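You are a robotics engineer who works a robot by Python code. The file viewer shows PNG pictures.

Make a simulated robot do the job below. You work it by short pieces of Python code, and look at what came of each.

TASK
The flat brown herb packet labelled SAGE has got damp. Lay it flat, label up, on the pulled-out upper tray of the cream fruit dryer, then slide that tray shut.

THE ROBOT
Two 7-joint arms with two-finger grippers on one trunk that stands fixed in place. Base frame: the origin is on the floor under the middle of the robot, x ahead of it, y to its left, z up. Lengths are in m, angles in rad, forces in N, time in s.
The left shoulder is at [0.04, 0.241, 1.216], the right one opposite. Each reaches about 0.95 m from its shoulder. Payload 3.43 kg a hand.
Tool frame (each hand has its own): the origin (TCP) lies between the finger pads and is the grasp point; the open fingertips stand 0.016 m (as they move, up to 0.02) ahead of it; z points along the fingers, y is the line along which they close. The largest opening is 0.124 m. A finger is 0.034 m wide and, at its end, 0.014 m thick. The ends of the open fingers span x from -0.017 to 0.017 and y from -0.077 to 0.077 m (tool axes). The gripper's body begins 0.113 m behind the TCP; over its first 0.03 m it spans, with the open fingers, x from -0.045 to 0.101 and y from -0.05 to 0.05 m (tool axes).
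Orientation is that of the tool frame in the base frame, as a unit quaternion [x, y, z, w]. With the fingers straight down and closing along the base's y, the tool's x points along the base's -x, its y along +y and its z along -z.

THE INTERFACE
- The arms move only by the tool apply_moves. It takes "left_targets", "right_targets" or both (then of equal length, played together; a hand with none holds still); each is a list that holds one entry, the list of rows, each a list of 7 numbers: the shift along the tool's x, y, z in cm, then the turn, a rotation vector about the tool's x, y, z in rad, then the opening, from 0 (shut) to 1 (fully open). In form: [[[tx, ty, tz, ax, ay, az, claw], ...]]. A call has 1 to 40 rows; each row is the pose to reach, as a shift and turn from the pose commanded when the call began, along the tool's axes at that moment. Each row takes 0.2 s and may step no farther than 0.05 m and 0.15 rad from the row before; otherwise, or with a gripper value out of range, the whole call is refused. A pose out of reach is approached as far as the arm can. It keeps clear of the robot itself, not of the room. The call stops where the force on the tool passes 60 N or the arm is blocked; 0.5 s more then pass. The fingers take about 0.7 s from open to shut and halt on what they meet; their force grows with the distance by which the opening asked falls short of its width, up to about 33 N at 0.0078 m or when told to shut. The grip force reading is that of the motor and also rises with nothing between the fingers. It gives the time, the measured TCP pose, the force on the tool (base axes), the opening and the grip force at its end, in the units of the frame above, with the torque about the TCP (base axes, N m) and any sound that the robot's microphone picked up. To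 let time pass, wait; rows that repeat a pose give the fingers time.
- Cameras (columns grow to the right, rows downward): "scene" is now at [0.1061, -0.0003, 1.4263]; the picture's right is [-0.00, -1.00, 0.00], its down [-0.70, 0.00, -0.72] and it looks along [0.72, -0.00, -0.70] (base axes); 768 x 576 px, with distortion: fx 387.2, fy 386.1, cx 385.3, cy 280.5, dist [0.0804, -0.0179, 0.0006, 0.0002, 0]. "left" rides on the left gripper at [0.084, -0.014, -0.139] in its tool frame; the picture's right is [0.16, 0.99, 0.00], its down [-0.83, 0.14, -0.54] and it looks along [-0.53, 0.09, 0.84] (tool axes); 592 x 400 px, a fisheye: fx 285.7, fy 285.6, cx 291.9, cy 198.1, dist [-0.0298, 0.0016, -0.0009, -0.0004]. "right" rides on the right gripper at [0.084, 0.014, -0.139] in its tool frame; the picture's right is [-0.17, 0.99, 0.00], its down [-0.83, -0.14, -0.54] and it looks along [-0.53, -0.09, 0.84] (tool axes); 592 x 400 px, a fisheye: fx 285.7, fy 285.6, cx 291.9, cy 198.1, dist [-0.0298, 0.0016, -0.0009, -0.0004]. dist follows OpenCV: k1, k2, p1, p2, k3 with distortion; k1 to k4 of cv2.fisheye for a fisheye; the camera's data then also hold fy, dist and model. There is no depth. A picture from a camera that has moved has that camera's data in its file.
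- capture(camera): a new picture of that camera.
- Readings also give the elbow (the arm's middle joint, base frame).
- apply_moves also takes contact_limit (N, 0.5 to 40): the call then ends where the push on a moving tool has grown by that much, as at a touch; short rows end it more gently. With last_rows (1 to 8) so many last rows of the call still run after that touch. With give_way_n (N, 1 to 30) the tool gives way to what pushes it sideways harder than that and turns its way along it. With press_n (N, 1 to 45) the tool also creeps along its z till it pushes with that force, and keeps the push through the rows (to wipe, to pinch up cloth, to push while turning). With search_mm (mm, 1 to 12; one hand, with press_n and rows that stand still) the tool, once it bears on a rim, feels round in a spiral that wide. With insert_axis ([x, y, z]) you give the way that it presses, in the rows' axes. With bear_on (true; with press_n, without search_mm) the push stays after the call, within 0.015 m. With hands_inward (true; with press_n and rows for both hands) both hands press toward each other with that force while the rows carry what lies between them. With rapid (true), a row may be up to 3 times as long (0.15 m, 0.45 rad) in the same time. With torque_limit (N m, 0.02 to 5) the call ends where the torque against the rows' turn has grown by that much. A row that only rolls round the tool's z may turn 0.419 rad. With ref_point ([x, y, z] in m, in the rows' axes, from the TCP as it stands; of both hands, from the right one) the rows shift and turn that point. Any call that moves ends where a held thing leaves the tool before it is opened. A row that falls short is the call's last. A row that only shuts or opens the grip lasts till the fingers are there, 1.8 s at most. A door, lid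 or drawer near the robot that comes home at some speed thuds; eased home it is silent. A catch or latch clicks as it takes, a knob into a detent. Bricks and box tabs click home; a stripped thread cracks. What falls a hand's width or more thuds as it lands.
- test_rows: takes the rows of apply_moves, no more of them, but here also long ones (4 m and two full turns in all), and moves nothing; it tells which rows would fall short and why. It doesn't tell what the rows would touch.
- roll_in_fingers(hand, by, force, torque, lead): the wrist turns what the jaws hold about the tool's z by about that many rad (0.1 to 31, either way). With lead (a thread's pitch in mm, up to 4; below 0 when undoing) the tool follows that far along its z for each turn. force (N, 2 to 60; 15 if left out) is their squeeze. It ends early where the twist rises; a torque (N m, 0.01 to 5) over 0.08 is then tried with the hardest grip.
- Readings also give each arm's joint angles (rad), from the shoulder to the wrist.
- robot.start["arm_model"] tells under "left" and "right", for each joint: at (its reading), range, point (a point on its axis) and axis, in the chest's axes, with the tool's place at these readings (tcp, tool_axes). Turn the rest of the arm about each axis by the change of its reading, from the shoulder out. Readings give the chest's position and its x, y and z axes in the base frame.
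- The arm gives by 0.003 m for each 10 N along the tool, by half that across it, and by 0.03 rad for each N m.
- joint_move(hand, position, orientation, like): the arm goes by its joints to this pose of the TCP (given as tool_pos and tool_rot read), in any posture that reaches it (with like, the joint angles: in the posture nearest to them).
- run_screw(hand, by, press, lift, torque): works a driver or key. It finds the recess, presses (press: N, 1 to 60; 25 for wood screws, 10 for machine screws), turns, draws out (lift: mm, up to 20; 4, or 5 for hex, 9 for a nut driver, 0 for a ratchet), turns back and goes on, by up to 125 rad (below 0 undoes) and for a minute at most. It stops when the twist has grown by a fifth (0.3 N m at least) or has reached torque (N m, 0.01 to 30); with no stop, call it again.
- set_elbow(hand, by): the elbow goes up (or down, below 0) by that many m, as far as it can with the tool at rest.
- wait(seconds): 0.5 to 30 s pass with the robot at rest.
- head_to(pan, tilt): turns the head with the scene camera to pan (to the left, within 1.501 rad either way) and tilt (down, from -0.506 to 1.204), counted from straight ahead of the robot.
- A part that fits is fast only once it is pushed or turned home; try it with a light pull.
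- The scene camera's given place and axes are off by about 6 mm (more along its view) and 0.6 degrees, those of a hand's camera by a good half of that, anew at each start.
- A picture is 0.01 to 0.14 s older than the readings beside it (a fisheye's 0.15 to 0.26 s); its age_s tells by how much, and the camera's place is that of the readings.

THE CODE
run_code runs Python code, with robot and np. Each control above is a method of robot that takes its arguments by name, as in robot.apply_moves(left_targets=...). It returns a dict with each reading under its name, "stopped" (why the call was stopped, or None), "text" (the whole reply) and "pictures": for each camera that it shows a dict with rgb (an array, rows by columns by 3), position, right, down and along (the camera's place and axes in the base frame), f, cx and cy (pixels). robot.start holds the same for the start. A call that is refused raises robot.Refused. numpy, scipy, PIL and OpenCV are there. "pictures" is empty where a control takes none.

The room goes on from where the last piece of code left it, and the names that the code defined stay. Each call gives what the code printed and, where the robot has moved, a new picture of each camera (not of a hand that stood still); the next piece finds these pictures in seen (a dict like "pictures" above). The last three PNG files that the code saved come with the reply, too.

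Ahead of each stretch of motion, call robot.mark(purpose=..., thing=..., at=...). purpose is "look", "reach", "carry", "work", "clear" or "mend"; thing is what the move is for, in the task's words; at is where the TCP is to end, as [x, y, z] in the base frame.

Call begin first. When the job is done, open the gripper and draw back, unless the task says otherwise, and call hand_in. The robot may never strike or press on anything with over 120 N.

Request:
begin()

```text
The code runs in /workdir/runs/start0.
time: 0.0
left_tool_pos: [0.3276, 0.0884, 1.2346]
left_tool_rot: [0.037, 0.999, -0.001, 0.0]
left_force: [0.3, 0.5, 0.7]
left_wrist_torque: [-0.02, -0.01, 0.0]
left_width: 0.124
left_grip_force: 0.1
left_joint angles: [2.087, 0.559, -1.318, 2.044, -1.737, 2.26, -2.409]
left_elbow: [0.3204, 0.4073, 1.3826]
right_tool_pos: [0.2903, -0.1769, 1.3]
right_tool_rot: [0.039, 0.999, 0.0, -0.001]
right_force: [-0.8, -0.2, 0.6]
right_wrist_torque: [0.02, 0.02, 0.01]
right_width: 0.1242
right_grip_force: 0.1
right_joint angles: [2.231, 0.773, -1.253, 2.047, -1.765, 2.566, -2.567]
right_elbow: [0.2552, -0.4753, 1.3939]
chest position: [-0.0008, 0.0011, 1.2153]
chest axes: [[1.0, 0.0, 0.0], [0.0, 1.0, 0.0], [0.0, 0.0, 1.0]]
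head pan, tilt: [-0.005, 0.771]
at 0 s; pictures: scene, right, left
```

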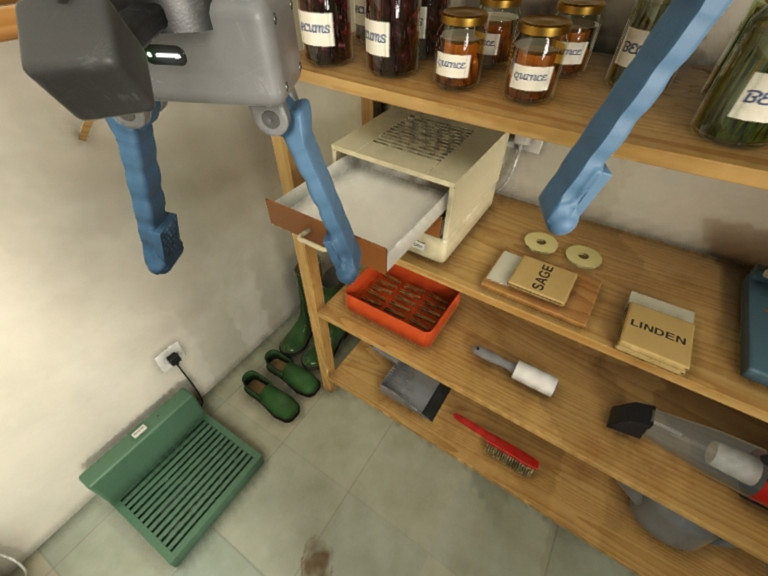

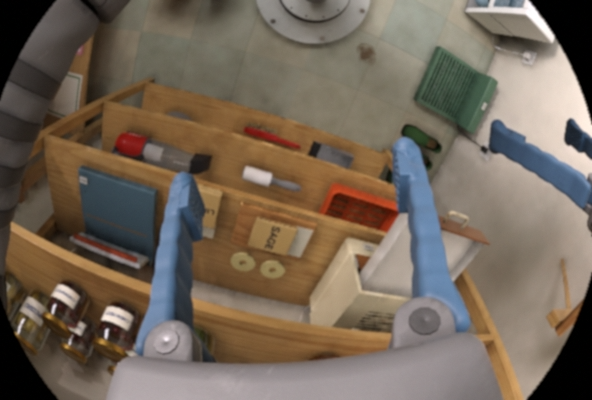

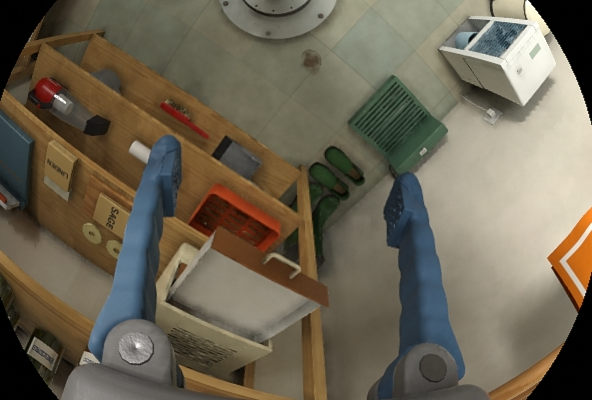

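```python
import cv2, os
from PIL import Image
S=robot.start
print(S.keys())
for k,p in S['pictures'].items():
    print(k,{a:b for a,b in p.items() if a!='rgb'})
print(S['arm_model'])
def crop(p,x0,y0,x1,y1,s,name):
    im=Image.fromarray(p['rgb'][y0:y1,x0:x1]).resize(((x1-x0)*s,(y1-y0)*s),Image.BICUBIC); im.save(name)
P0=S['pictures']
crop(P0['scene'],460,210,720,390,5,'a.png')
crop(P0['scene'],250,90,530,300,5,'b.png')
crop(P0['right'],200,170,500,350,4,'c.png')
print(os.listdir('.'))
```

```text
dict_keys(['stopped', 'text', 'time', 'left_tool_pos', 'left_tool_rot', 'left_force', 'left_wrist_torque', 'left_width', 'left_grip_force', 'left_joint angles', 'left_elbow', 'right_tool_pos', 'right_tool_rot', 'right_force', 'right_wrist_torque', 'right_width', 'right_grip_force', 'right_joint angles', 'right_elbow', 'chest position', 'chest axes', 'head pan, tilt', 'pictures', 'arm_model'])
scene {'position': array([ 1.0610e-01, -3.0000e-04,  1.4263e+00]), 'right': array([-0.0044, -1.    ,  0.    ]), 'down': array([-0.697 ,  0.0031, -0.7171]), 'along': array([ 0.7171, -0.0031, -0.697 ]), 'f': 387.2, 'cx': 385.3, 'cy': 280.5, 'fy': 386.1, 'dist': array([ 0.0804, -0.0179,  0.0006,  0.0002,  0.    ]), 'model': 'radial', 'age_s': 0.094}
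right {'position': array([ 0.2074, -0.1573,  1.4381]), 'right': array([0.2424, 0.9702, 0.0019]), 'down': array([ 0.8172, -0.2053,  0.5387]), 'along': array([ 0.5229, -0.129 , -0.8426]), 'f': 285.7, 'cx': 291.9, 'cy': 198.1, 'fy': 285.6, 'dist': array([-0.0298,  0.0016, -0.0009, -0.0004]), 'model': 'fisheye', 'age_s': 0.213}
left {'position': array([0.2438, 0.0806, 1.3714]), 'right': array([-0.0889,  0.996 , -0.0029]), 'down': array([0.8389, 0.0764, 0.5389]), 'along': array([ 0.537 ,  0.0455, -0.8424]), 'f': 285.7, 'cx': 291.9, 'cy': 198.1, 'fy': 285.6, 'dist': array([-0.0298,  0.0016, -0.0009, -0.0004]), 'model': 'fisheye', 'age_s': 0.246}
{'left': {'at': [2.08724, 0.55798, -1.3172, 2.04448, -1.73608, 2.25933, -2.40908], 'range': [[-1.15192, 2.96706], [-0.40143, 2.56563], [-2.56563, 2.56563], [0.03491, 2.51327], [-2.86234, 2.86234], [-2.86234, 2.86234], [-3.00197, 3.00197]], 'point': [[0.04, 0.1683, 0.0], [0.04, 0.2412, 0.0], [0.1211, 0.2994, 0.046], [0.3203, 0.4095, 0.1682], [0.34, 0.309, 0.2108], [0.3286, 0.089, 0.2625], [0.3286, 0.0889, 0.2075]], 'axis': [[0.0, -1.0, 0.0], [-0.4938, 0.0, 0.8696], [-0.7377, -0.5294, -0.4189], [0.5935, -0.2129, -0.7761], [0.0502, 0.9723, -0.2283], [0.6266, 0.5991, 0.4984], [0.0009, 0.002, 1.0]], 'slides': [False, False, False, False, False, False, False], 'tcp': [0.3284, 0.0885, 0.0175], 'tool_axes': [[-0.9971, 0.0757, 0.0007], [0.0757, 0.9971, -0.0021], [-0.0009, -0.002, -1.0]]}, 'right': {'at': [2.23071, 0.7737, -1.25297, 2.0471, -1.76453, 2.56511, -2.56703], 'range': [[-1.15192, 2.96706], [-0.40143, 2.56563], [-2.56563, 2.56563], [0.03491, 2.51327], [-2.86234, 2.86234], [-2.86234, 2.86234], [-3.00197, 3.00197]], 'point': [[0.04, -0.1684, 0.0], [0.04, -0.2413, 0.0], [0.1021, -0.318, 0.0482], [0.2574, -0.476, 0.181], [0.2817, -0.3873,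 0.243], [0.29, -0.1781, 0.329], [0.29, -0.1781, 0.274]], 'axis': [[0.0, -1.0, 0.0], [0.6131, 0.0, -0.79], [0.5651, -0.6988, 0.4385], [-0.7549, -0.2235, 0.6166], [0.0367, 0.9242, 0.38], [-0.4122, 0.7626, -0.4986], [-0.0008, 0.0017, -1.0]], 'slides': [False, False, False, False, False, False, False], 'tcp': [0.2899, -0.1777, 0.084], 'tool_axes': [[-0.9969, 0.0788, 0.0009], [0.0788, 0.9969, 0.0016], [-0.0008, 0.0017, -1.0]]}}
['now.json', '.link', '.new', 'a.png', '.mark', 'c.png', '.shown', 'printed.txt', 'pics', 'b.png']
at 0 s; pictures: a.png, b.png, c.png
```

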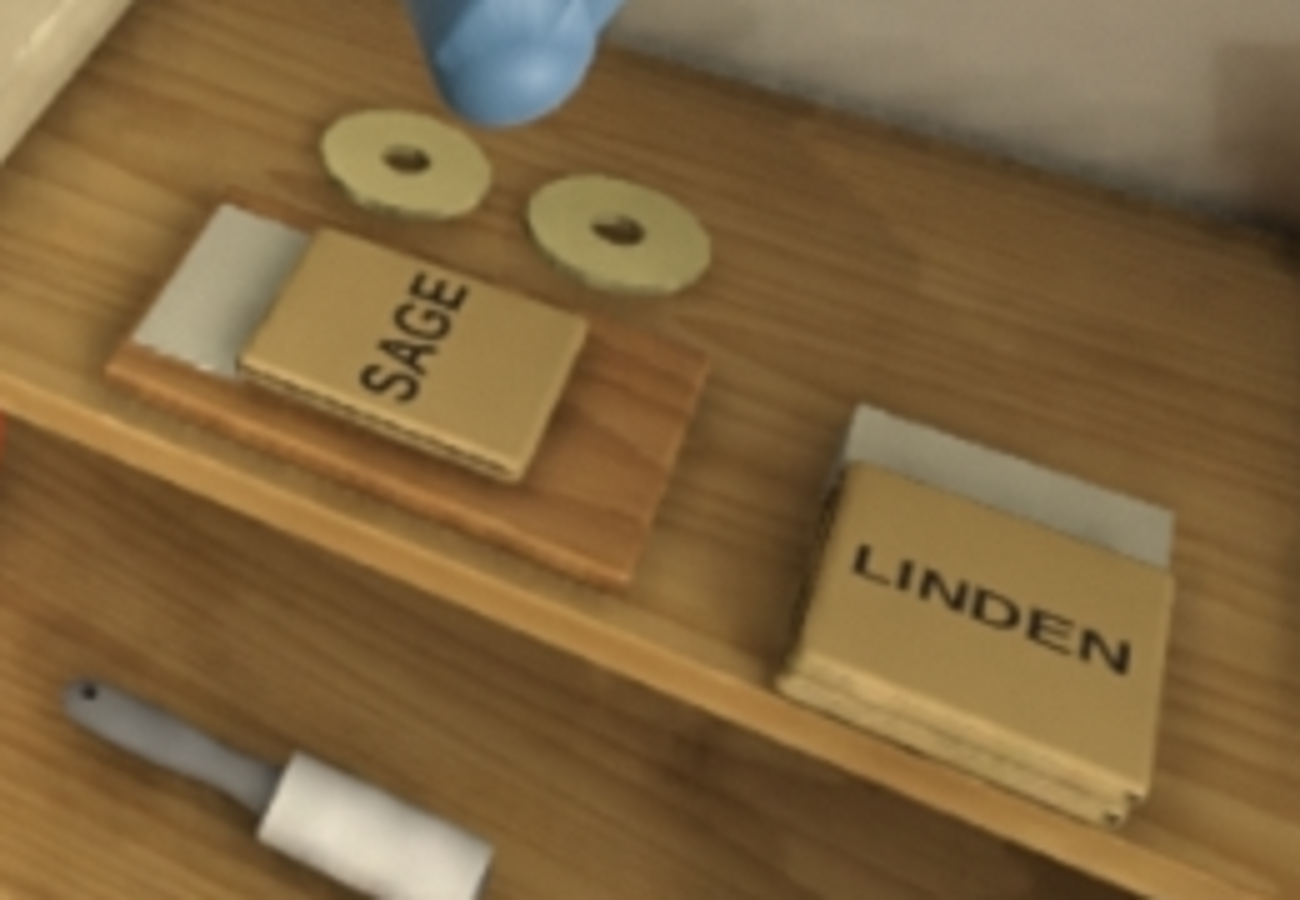

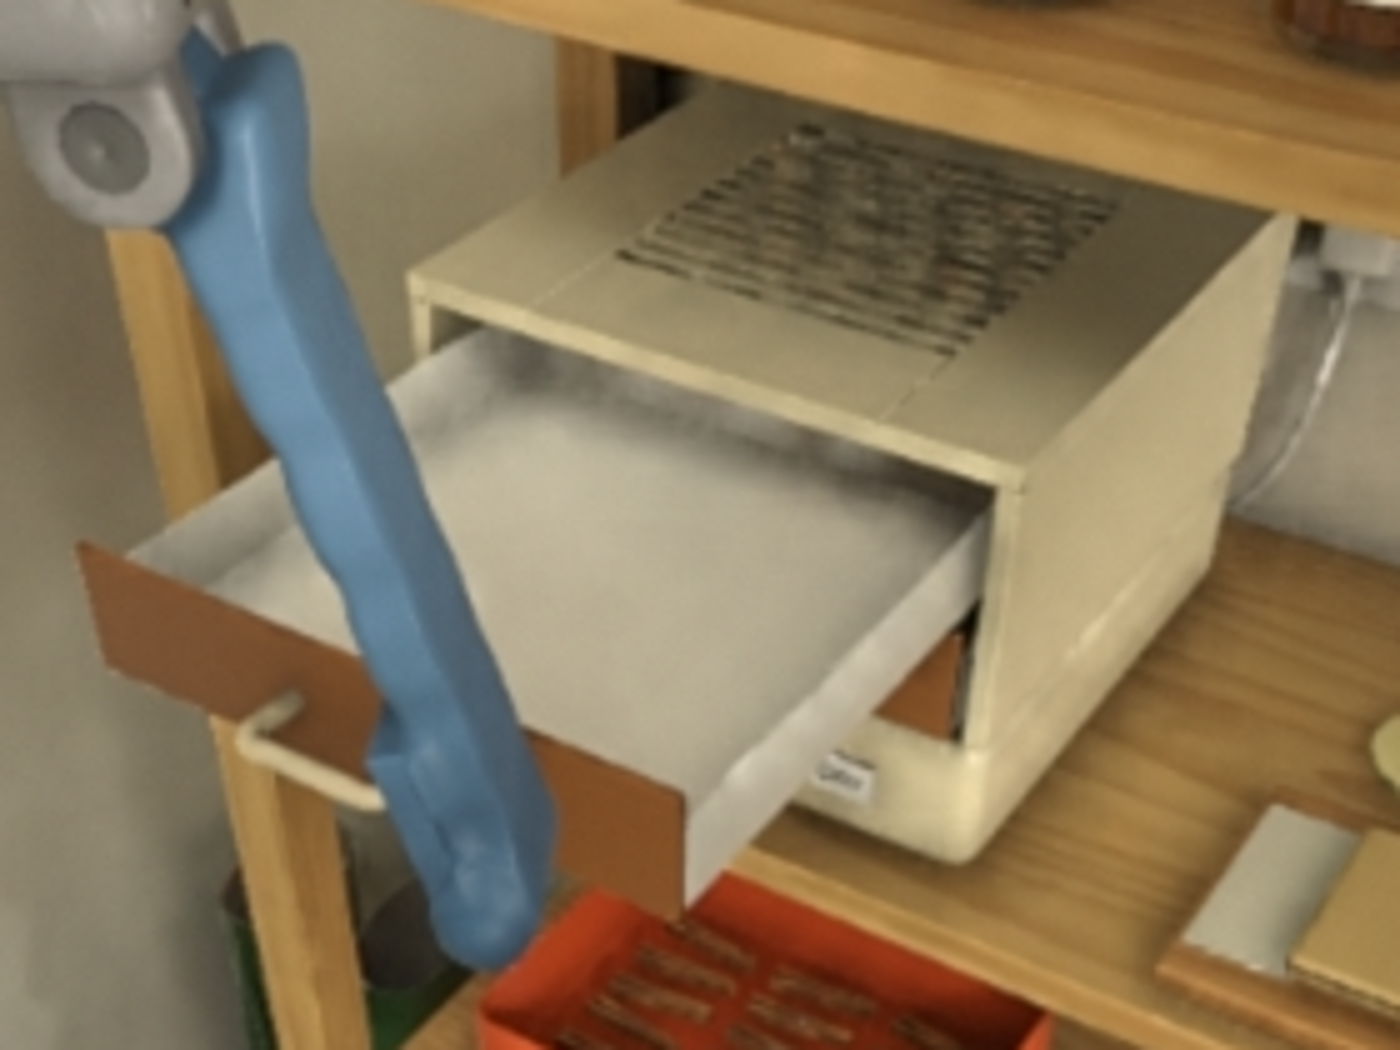

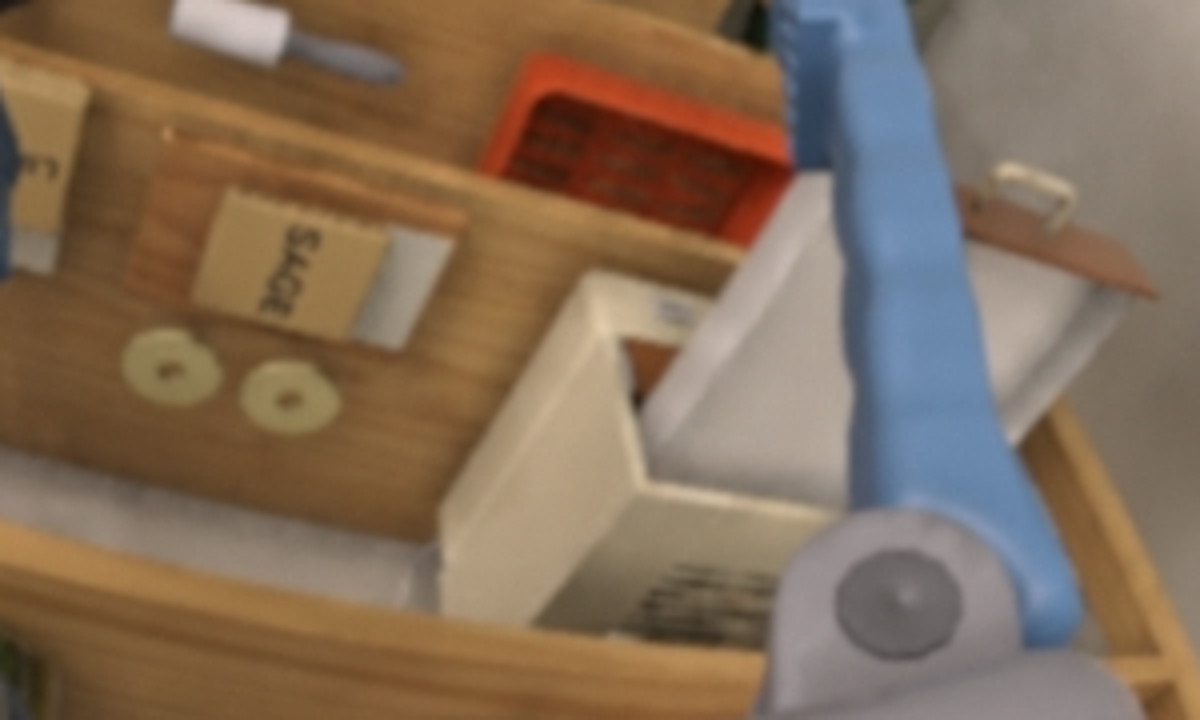

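```python
crop(P0['left'],140,200,350,390,6,'a.png')
crop(P0['left'],20,120,160,280,7,'b.png')
crop(P0['right'],215,190,335,290,10,'c.png')
def ray(p,u,v):
    K=np.array([[p['f'],0,p['cx']],[0,p['fy'],p['cy']],[0,0,1.]])
    pt=np.array([[[u,v]]],float)
    if p['model']=='fisheye': n=cv2.fisheye.undistortPoints(pt,K,np.array(p['dist'],float))[0,0]
    else: n=cv2.undistortPoints(pt,K,np.array(p['dist'],float))[0,0]
    d=n[0]*p['right']+n[1]*p['down']+p['along']
    return np.array(p['position']),d/np.linalg.norm(d)
def proj(p,X):
    X=np.atleast_2d(X)-p['position']
    c=np.stack([X@p['right'],X@p['down'],X@p['along']],1)
    K=np.array([[p['f'],0,p['cx']],[0,p['fy'],p['cy']],[0,0,1.]])
    if p['model']=='fisheye': return cv2.fisheye.projectPoints(c[None],np.zeros(3),np.zeros(3),K,np.array(p['dist'],float))[0].reshape(-1,2)
    return cv2.projectPoints(c,np.zeros(3),np.zeros(3),K,np.array(p['dist'],float))[0].reshape(-1,2)
def tri(*rs):
    A=np.zeros((3,3));b=np.zeros(3)
    for o,d in rs:
        M=np.eye(3)-np.outer(d,d);A+=M;b+=M@o
    X=np.linalg.solve(A,b)
    return X,[float(np.linalg.norm(np.cross(X-o,d))) for o,d in rs]
def onz(r,z):
    o,d=r;return o+d*(z-o[2])/d[2]
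def cp(x0,y0,s,u,v): return (x0+(u+.5)/s-.5,y0+(v+.5)/s-.5)
np.set_printoptions(precision=4,suppress=True)
```

```text
at 0 s; pictures: a.png, b.png, c.png
```

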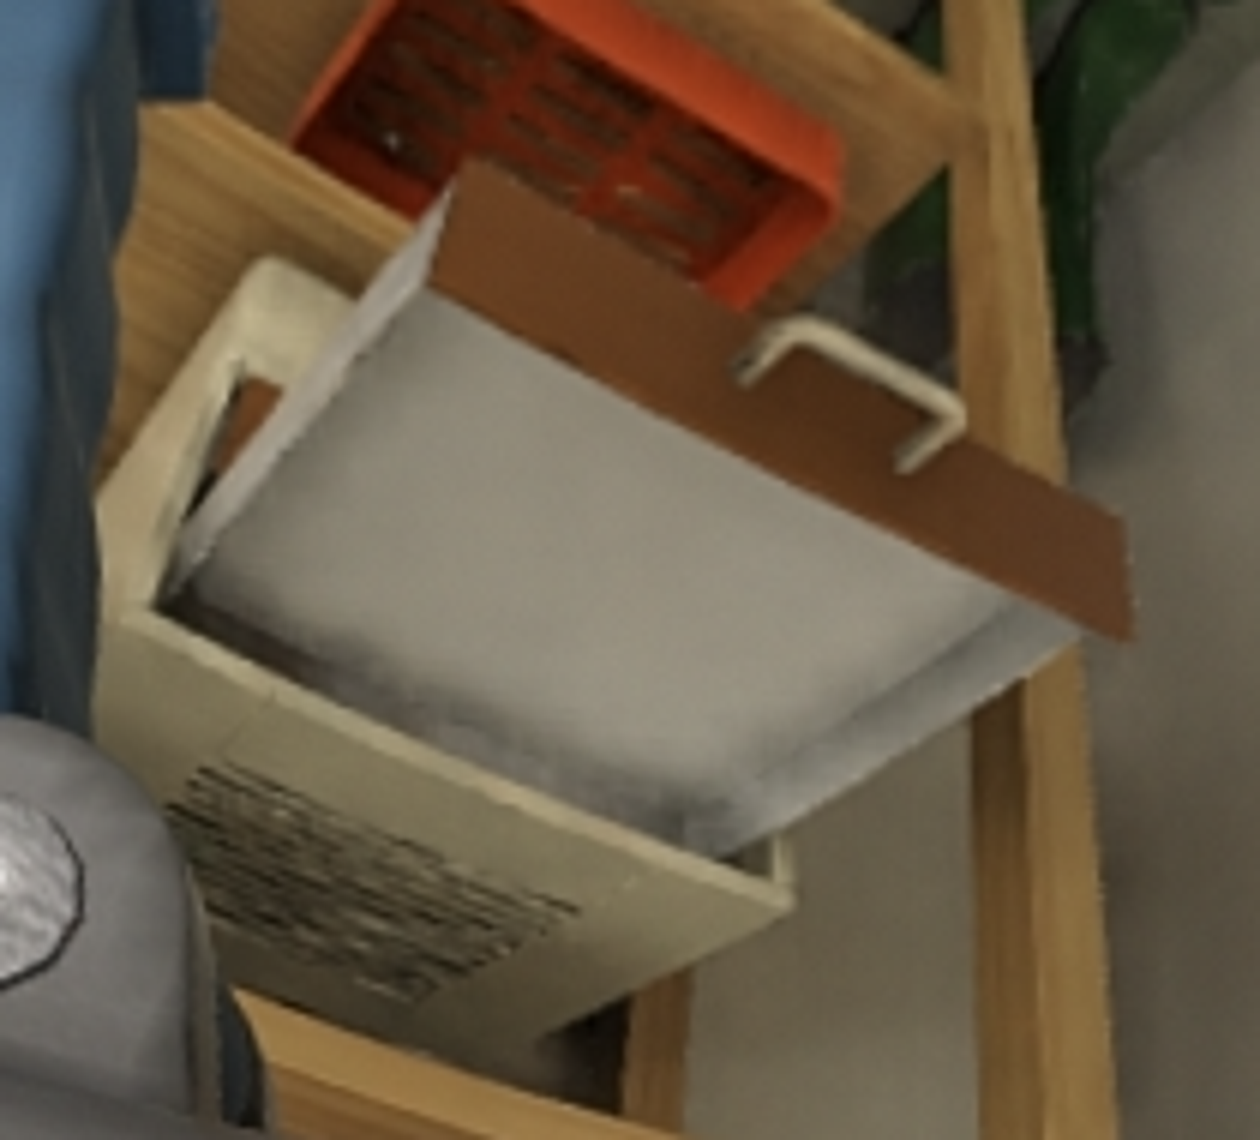

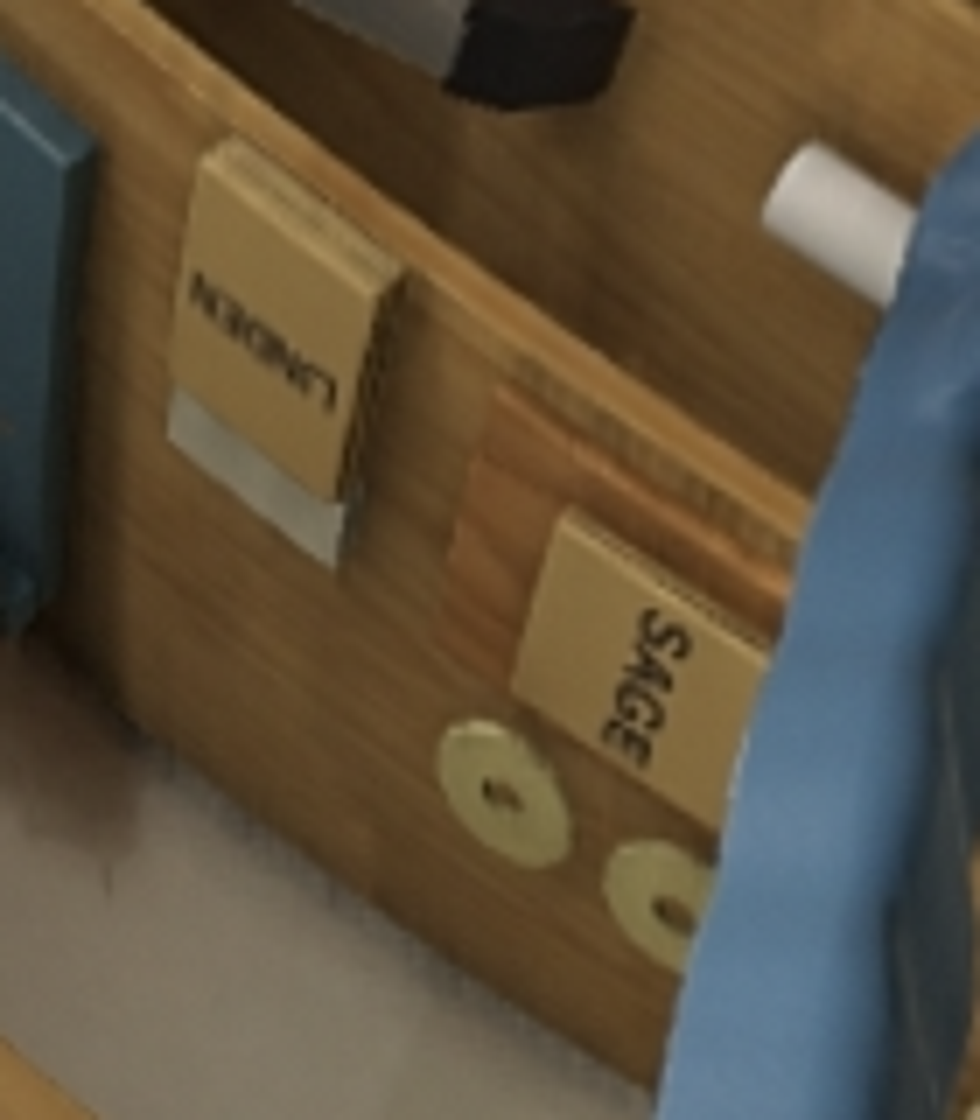

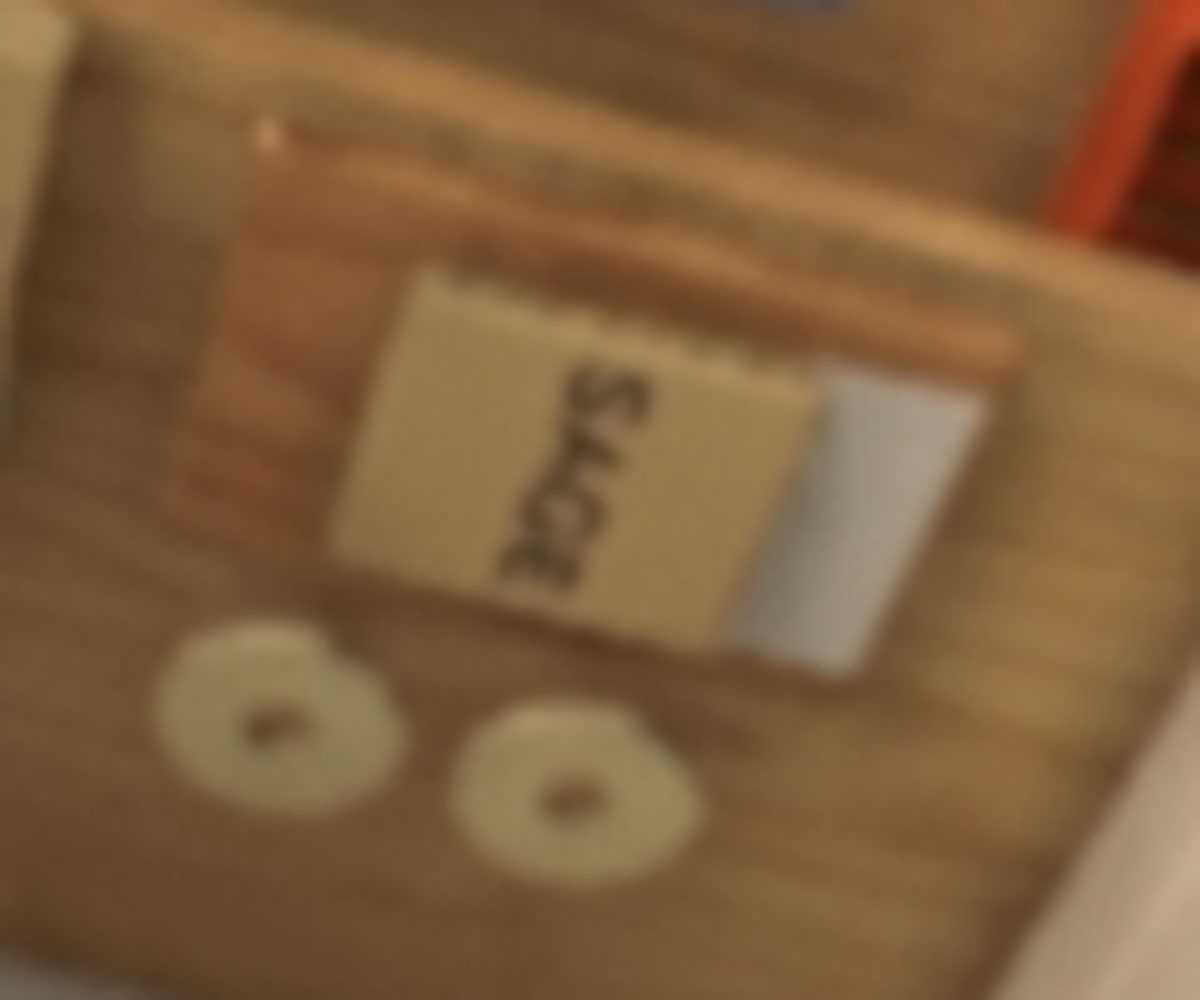

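```python
sa=lambda u,v: ray(P0['scene'],*cp(460,210,5,u,v))
sb=lambda u,v: ray(P0['scene'],*cp(250,90,5,u,v))
ra=lambda u,v: ray(P0['right'],*cp(215,190,10,u,v))
rb=lambda u,v: ray(P0['right'],*cp(200,170,4,u,v))
la=lambda u,v: ray(P0['left'],*cp(20,120,7,u,v))
lb=lambda u,v: ray(P0['left'],*cp(140,200,6,u,v))
pts={
'pk_front_right':(sa(520,466),ra(418,285),la(562,520)),
'pk_back_right':(sa(587,320),ra(332,555),la(512,688)),
'pk_front_left':(sa(243,353),ra(825,390)),
'pk_back_left':(sa(322,228),ra(715,655)),
'flap_front':(sa(132,338),ra(990,400)),
'flap_back':(sa(226,204),ra(852,678)),
'board_fr':(sa(630,575),ra(268,140),la(500,395)),
'board_fl':(sa(108,365),ra(1020,345)),
'ring1':(sa(618,229),ra(275,728),la(500,793)),
'ring2':(sa(406,158),ra(573,800),la(675,910)),
'lind_bl':(sa(862,405),la(335,570),rb(50,272)),
'lind_br':(sa(1174,513),la(168,437)),
'dry_top_fr':(sb(1022,472),lb(135,618),rb(642,487)),
'dry_top_fl':(sb(410,274),lb(793,908)),
'tray_top_r':(sb(684,792),lb(428,283)),
'tray_top_l':(sb(77,542),lb(1135,643),rb(1158,297)),
'tray_bot_r':(sb(684,915),lb(463,160)),
'tray_bot_l':(sb(105,665),lb(1125,518)),
'handle_l':(sb(245,738),lb(958,412),rb(1072,190)),
'dry_bot_fr':(sb(965,862),lb(268,258),rb(590,272)),
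}
T={}
for k,r in pts.items():
    X,e=tri(*r);T[k]=X;print(k,X,np.array(e))
```

```text
pk_front_right [ 0.5605 -0.3198  0.924 ] [0.0106 0.007  0.0042]
pk_back_right [ 0.6291 -0.3644  0.9292] [0.0102 0.0067 0.0042]
pk_front_left [ 0.6387 -0.2445  0.8989] [0.0087 0.0087]
pk_back_left [ 0.7244 -0.2968  0.8908] [0.0065 0.0065]
flap_front [ 0.6615 -0.2081  0.886 ] [0.0079 0.0079]
flap_back [ 0.7511 -0.2652  0.8815] [0.0067 0.0067]
board_fr [ 0.523  -0.3454  0.9111] [0.0091 0.0063 0.0035]
board_fl [ 0.6497 -0.1974  0.882 ] [0.0083 0.0083]
ring1 [ 0.6923 -0.4036  0.9183] [0.0115 0.0076 0.0051]
ring2 [ 0.7419 -0.3372  0.9139] [0.0119 0.0077 0.005 ]
lind_bl [ 0.5916 -0.446   0.9235] [0.0091 0.0035 0.0063]
lind_br [ 0.5154 -0.4779  0.9583] [0.0001 0.0001]
dry_top_fr [ 0.6899 -0.1267  1.0795] [0.0093 0.0029 0.0065]
dry_top_fl [0.7231 0.0858 1.1368] [0.0025 0.0025]
tray_top_r [ 0.4987 -0.0035  1.1042] [0.0001 0.0001]
tray_top_l [0.6753 0.1913 1.0602] [0.011  0.0044 0.0075]
tray_bot_r [ 0.4965 -0.0039  1.0628] [0.0006 0.0006]
tray_bot_l [0.5738 0.1638 1.0917] [0.0013 0.0013]
handle_l [0.5944 0.1268 1.0396] [0.0107 0.0035 0.0078]
dry_bot_fr [ 0.6878 -0.1278  0.9058] [0.0108 0.0043 0.0067]
at 0 s; pictures: none, as the robot has not moved
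```

```python
crop(P0['scene'],60,310,400,576,4,'a.png')
crop(P0['left'],280,30,520,210,5,'b.png')
crop(P0['right'],330,20,520,180,6,'c.png')
```

```text
at 0 s; pictures: a.png, b.png, c.png
```

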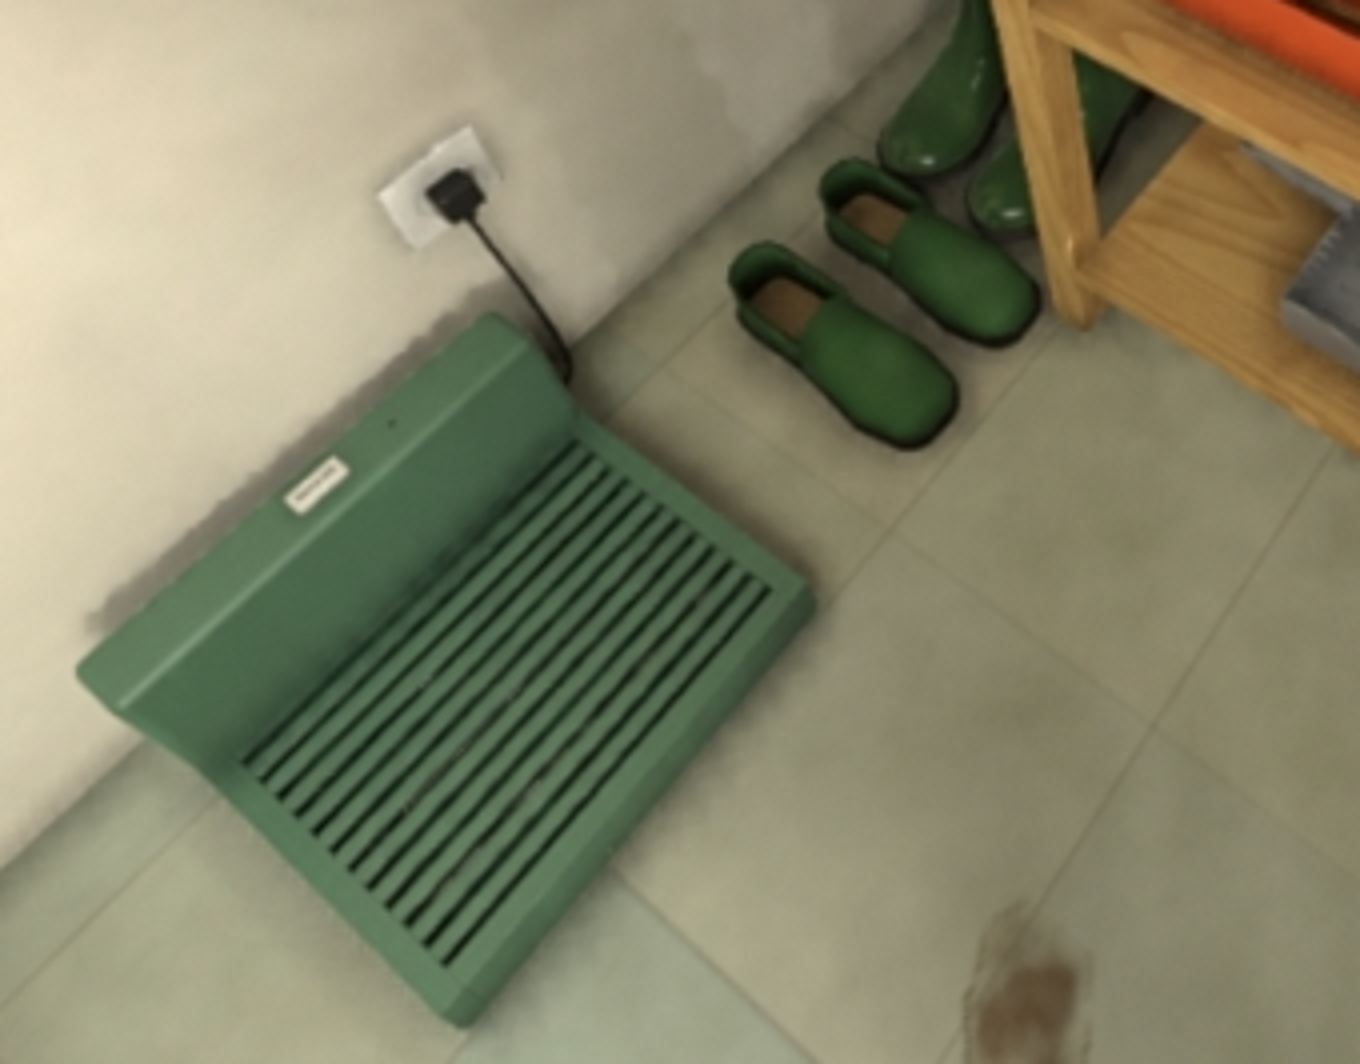

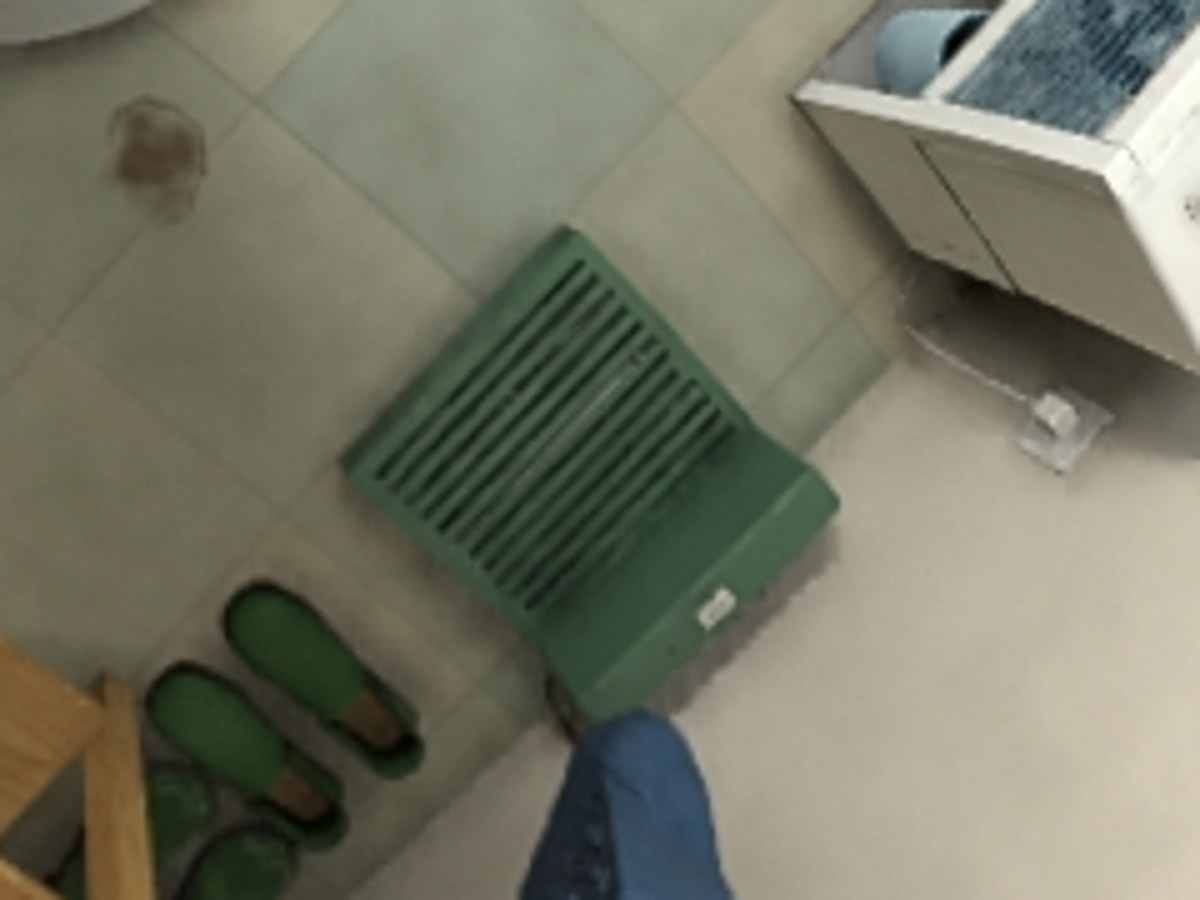

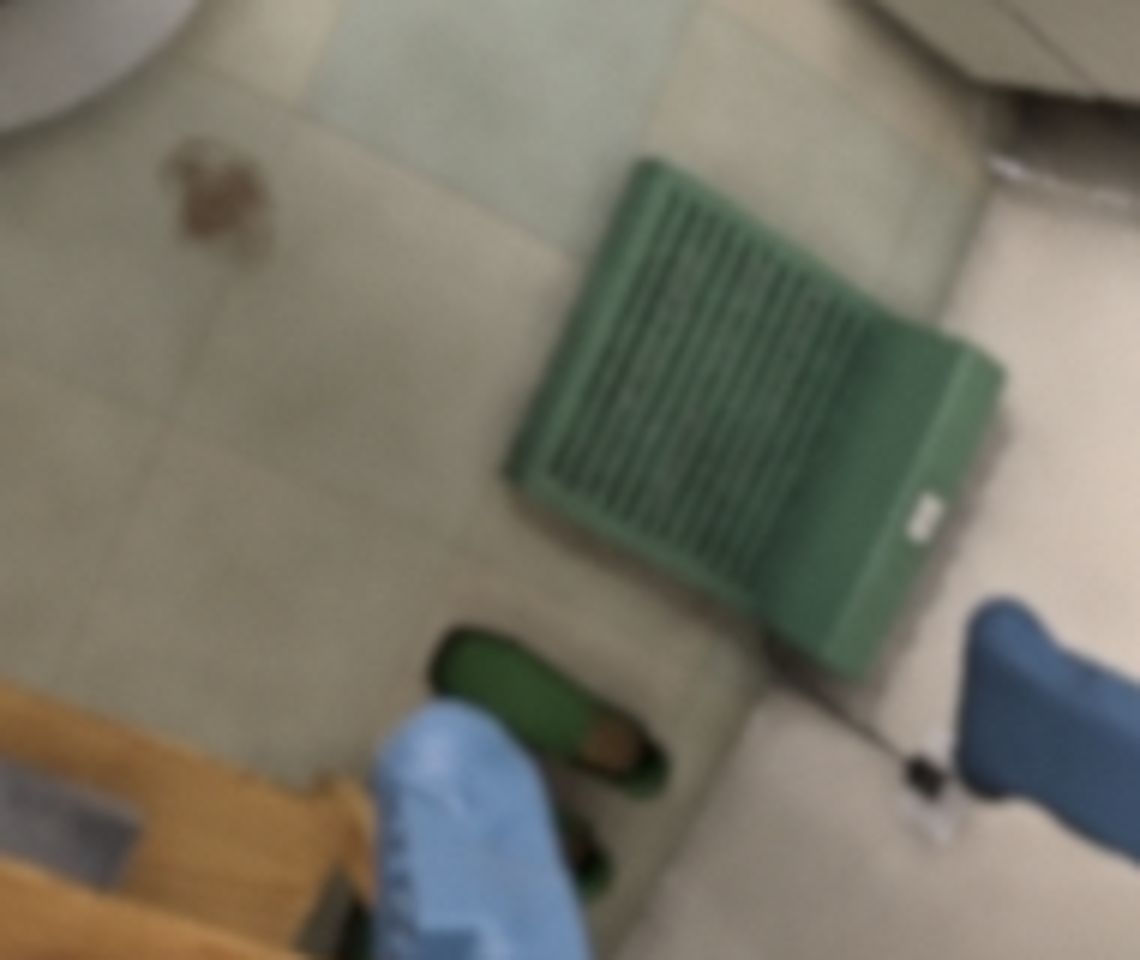

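```python
crop(P0['scene'],320,250,700,500,4,'a.png')
crop(P0['left'],60,80,320,260,5,'b.png')
crop(P0['right'],170,110,410,240,6,'c.png')
```

```text
at 0 s; pictures: a.png, b.png, c.png
```

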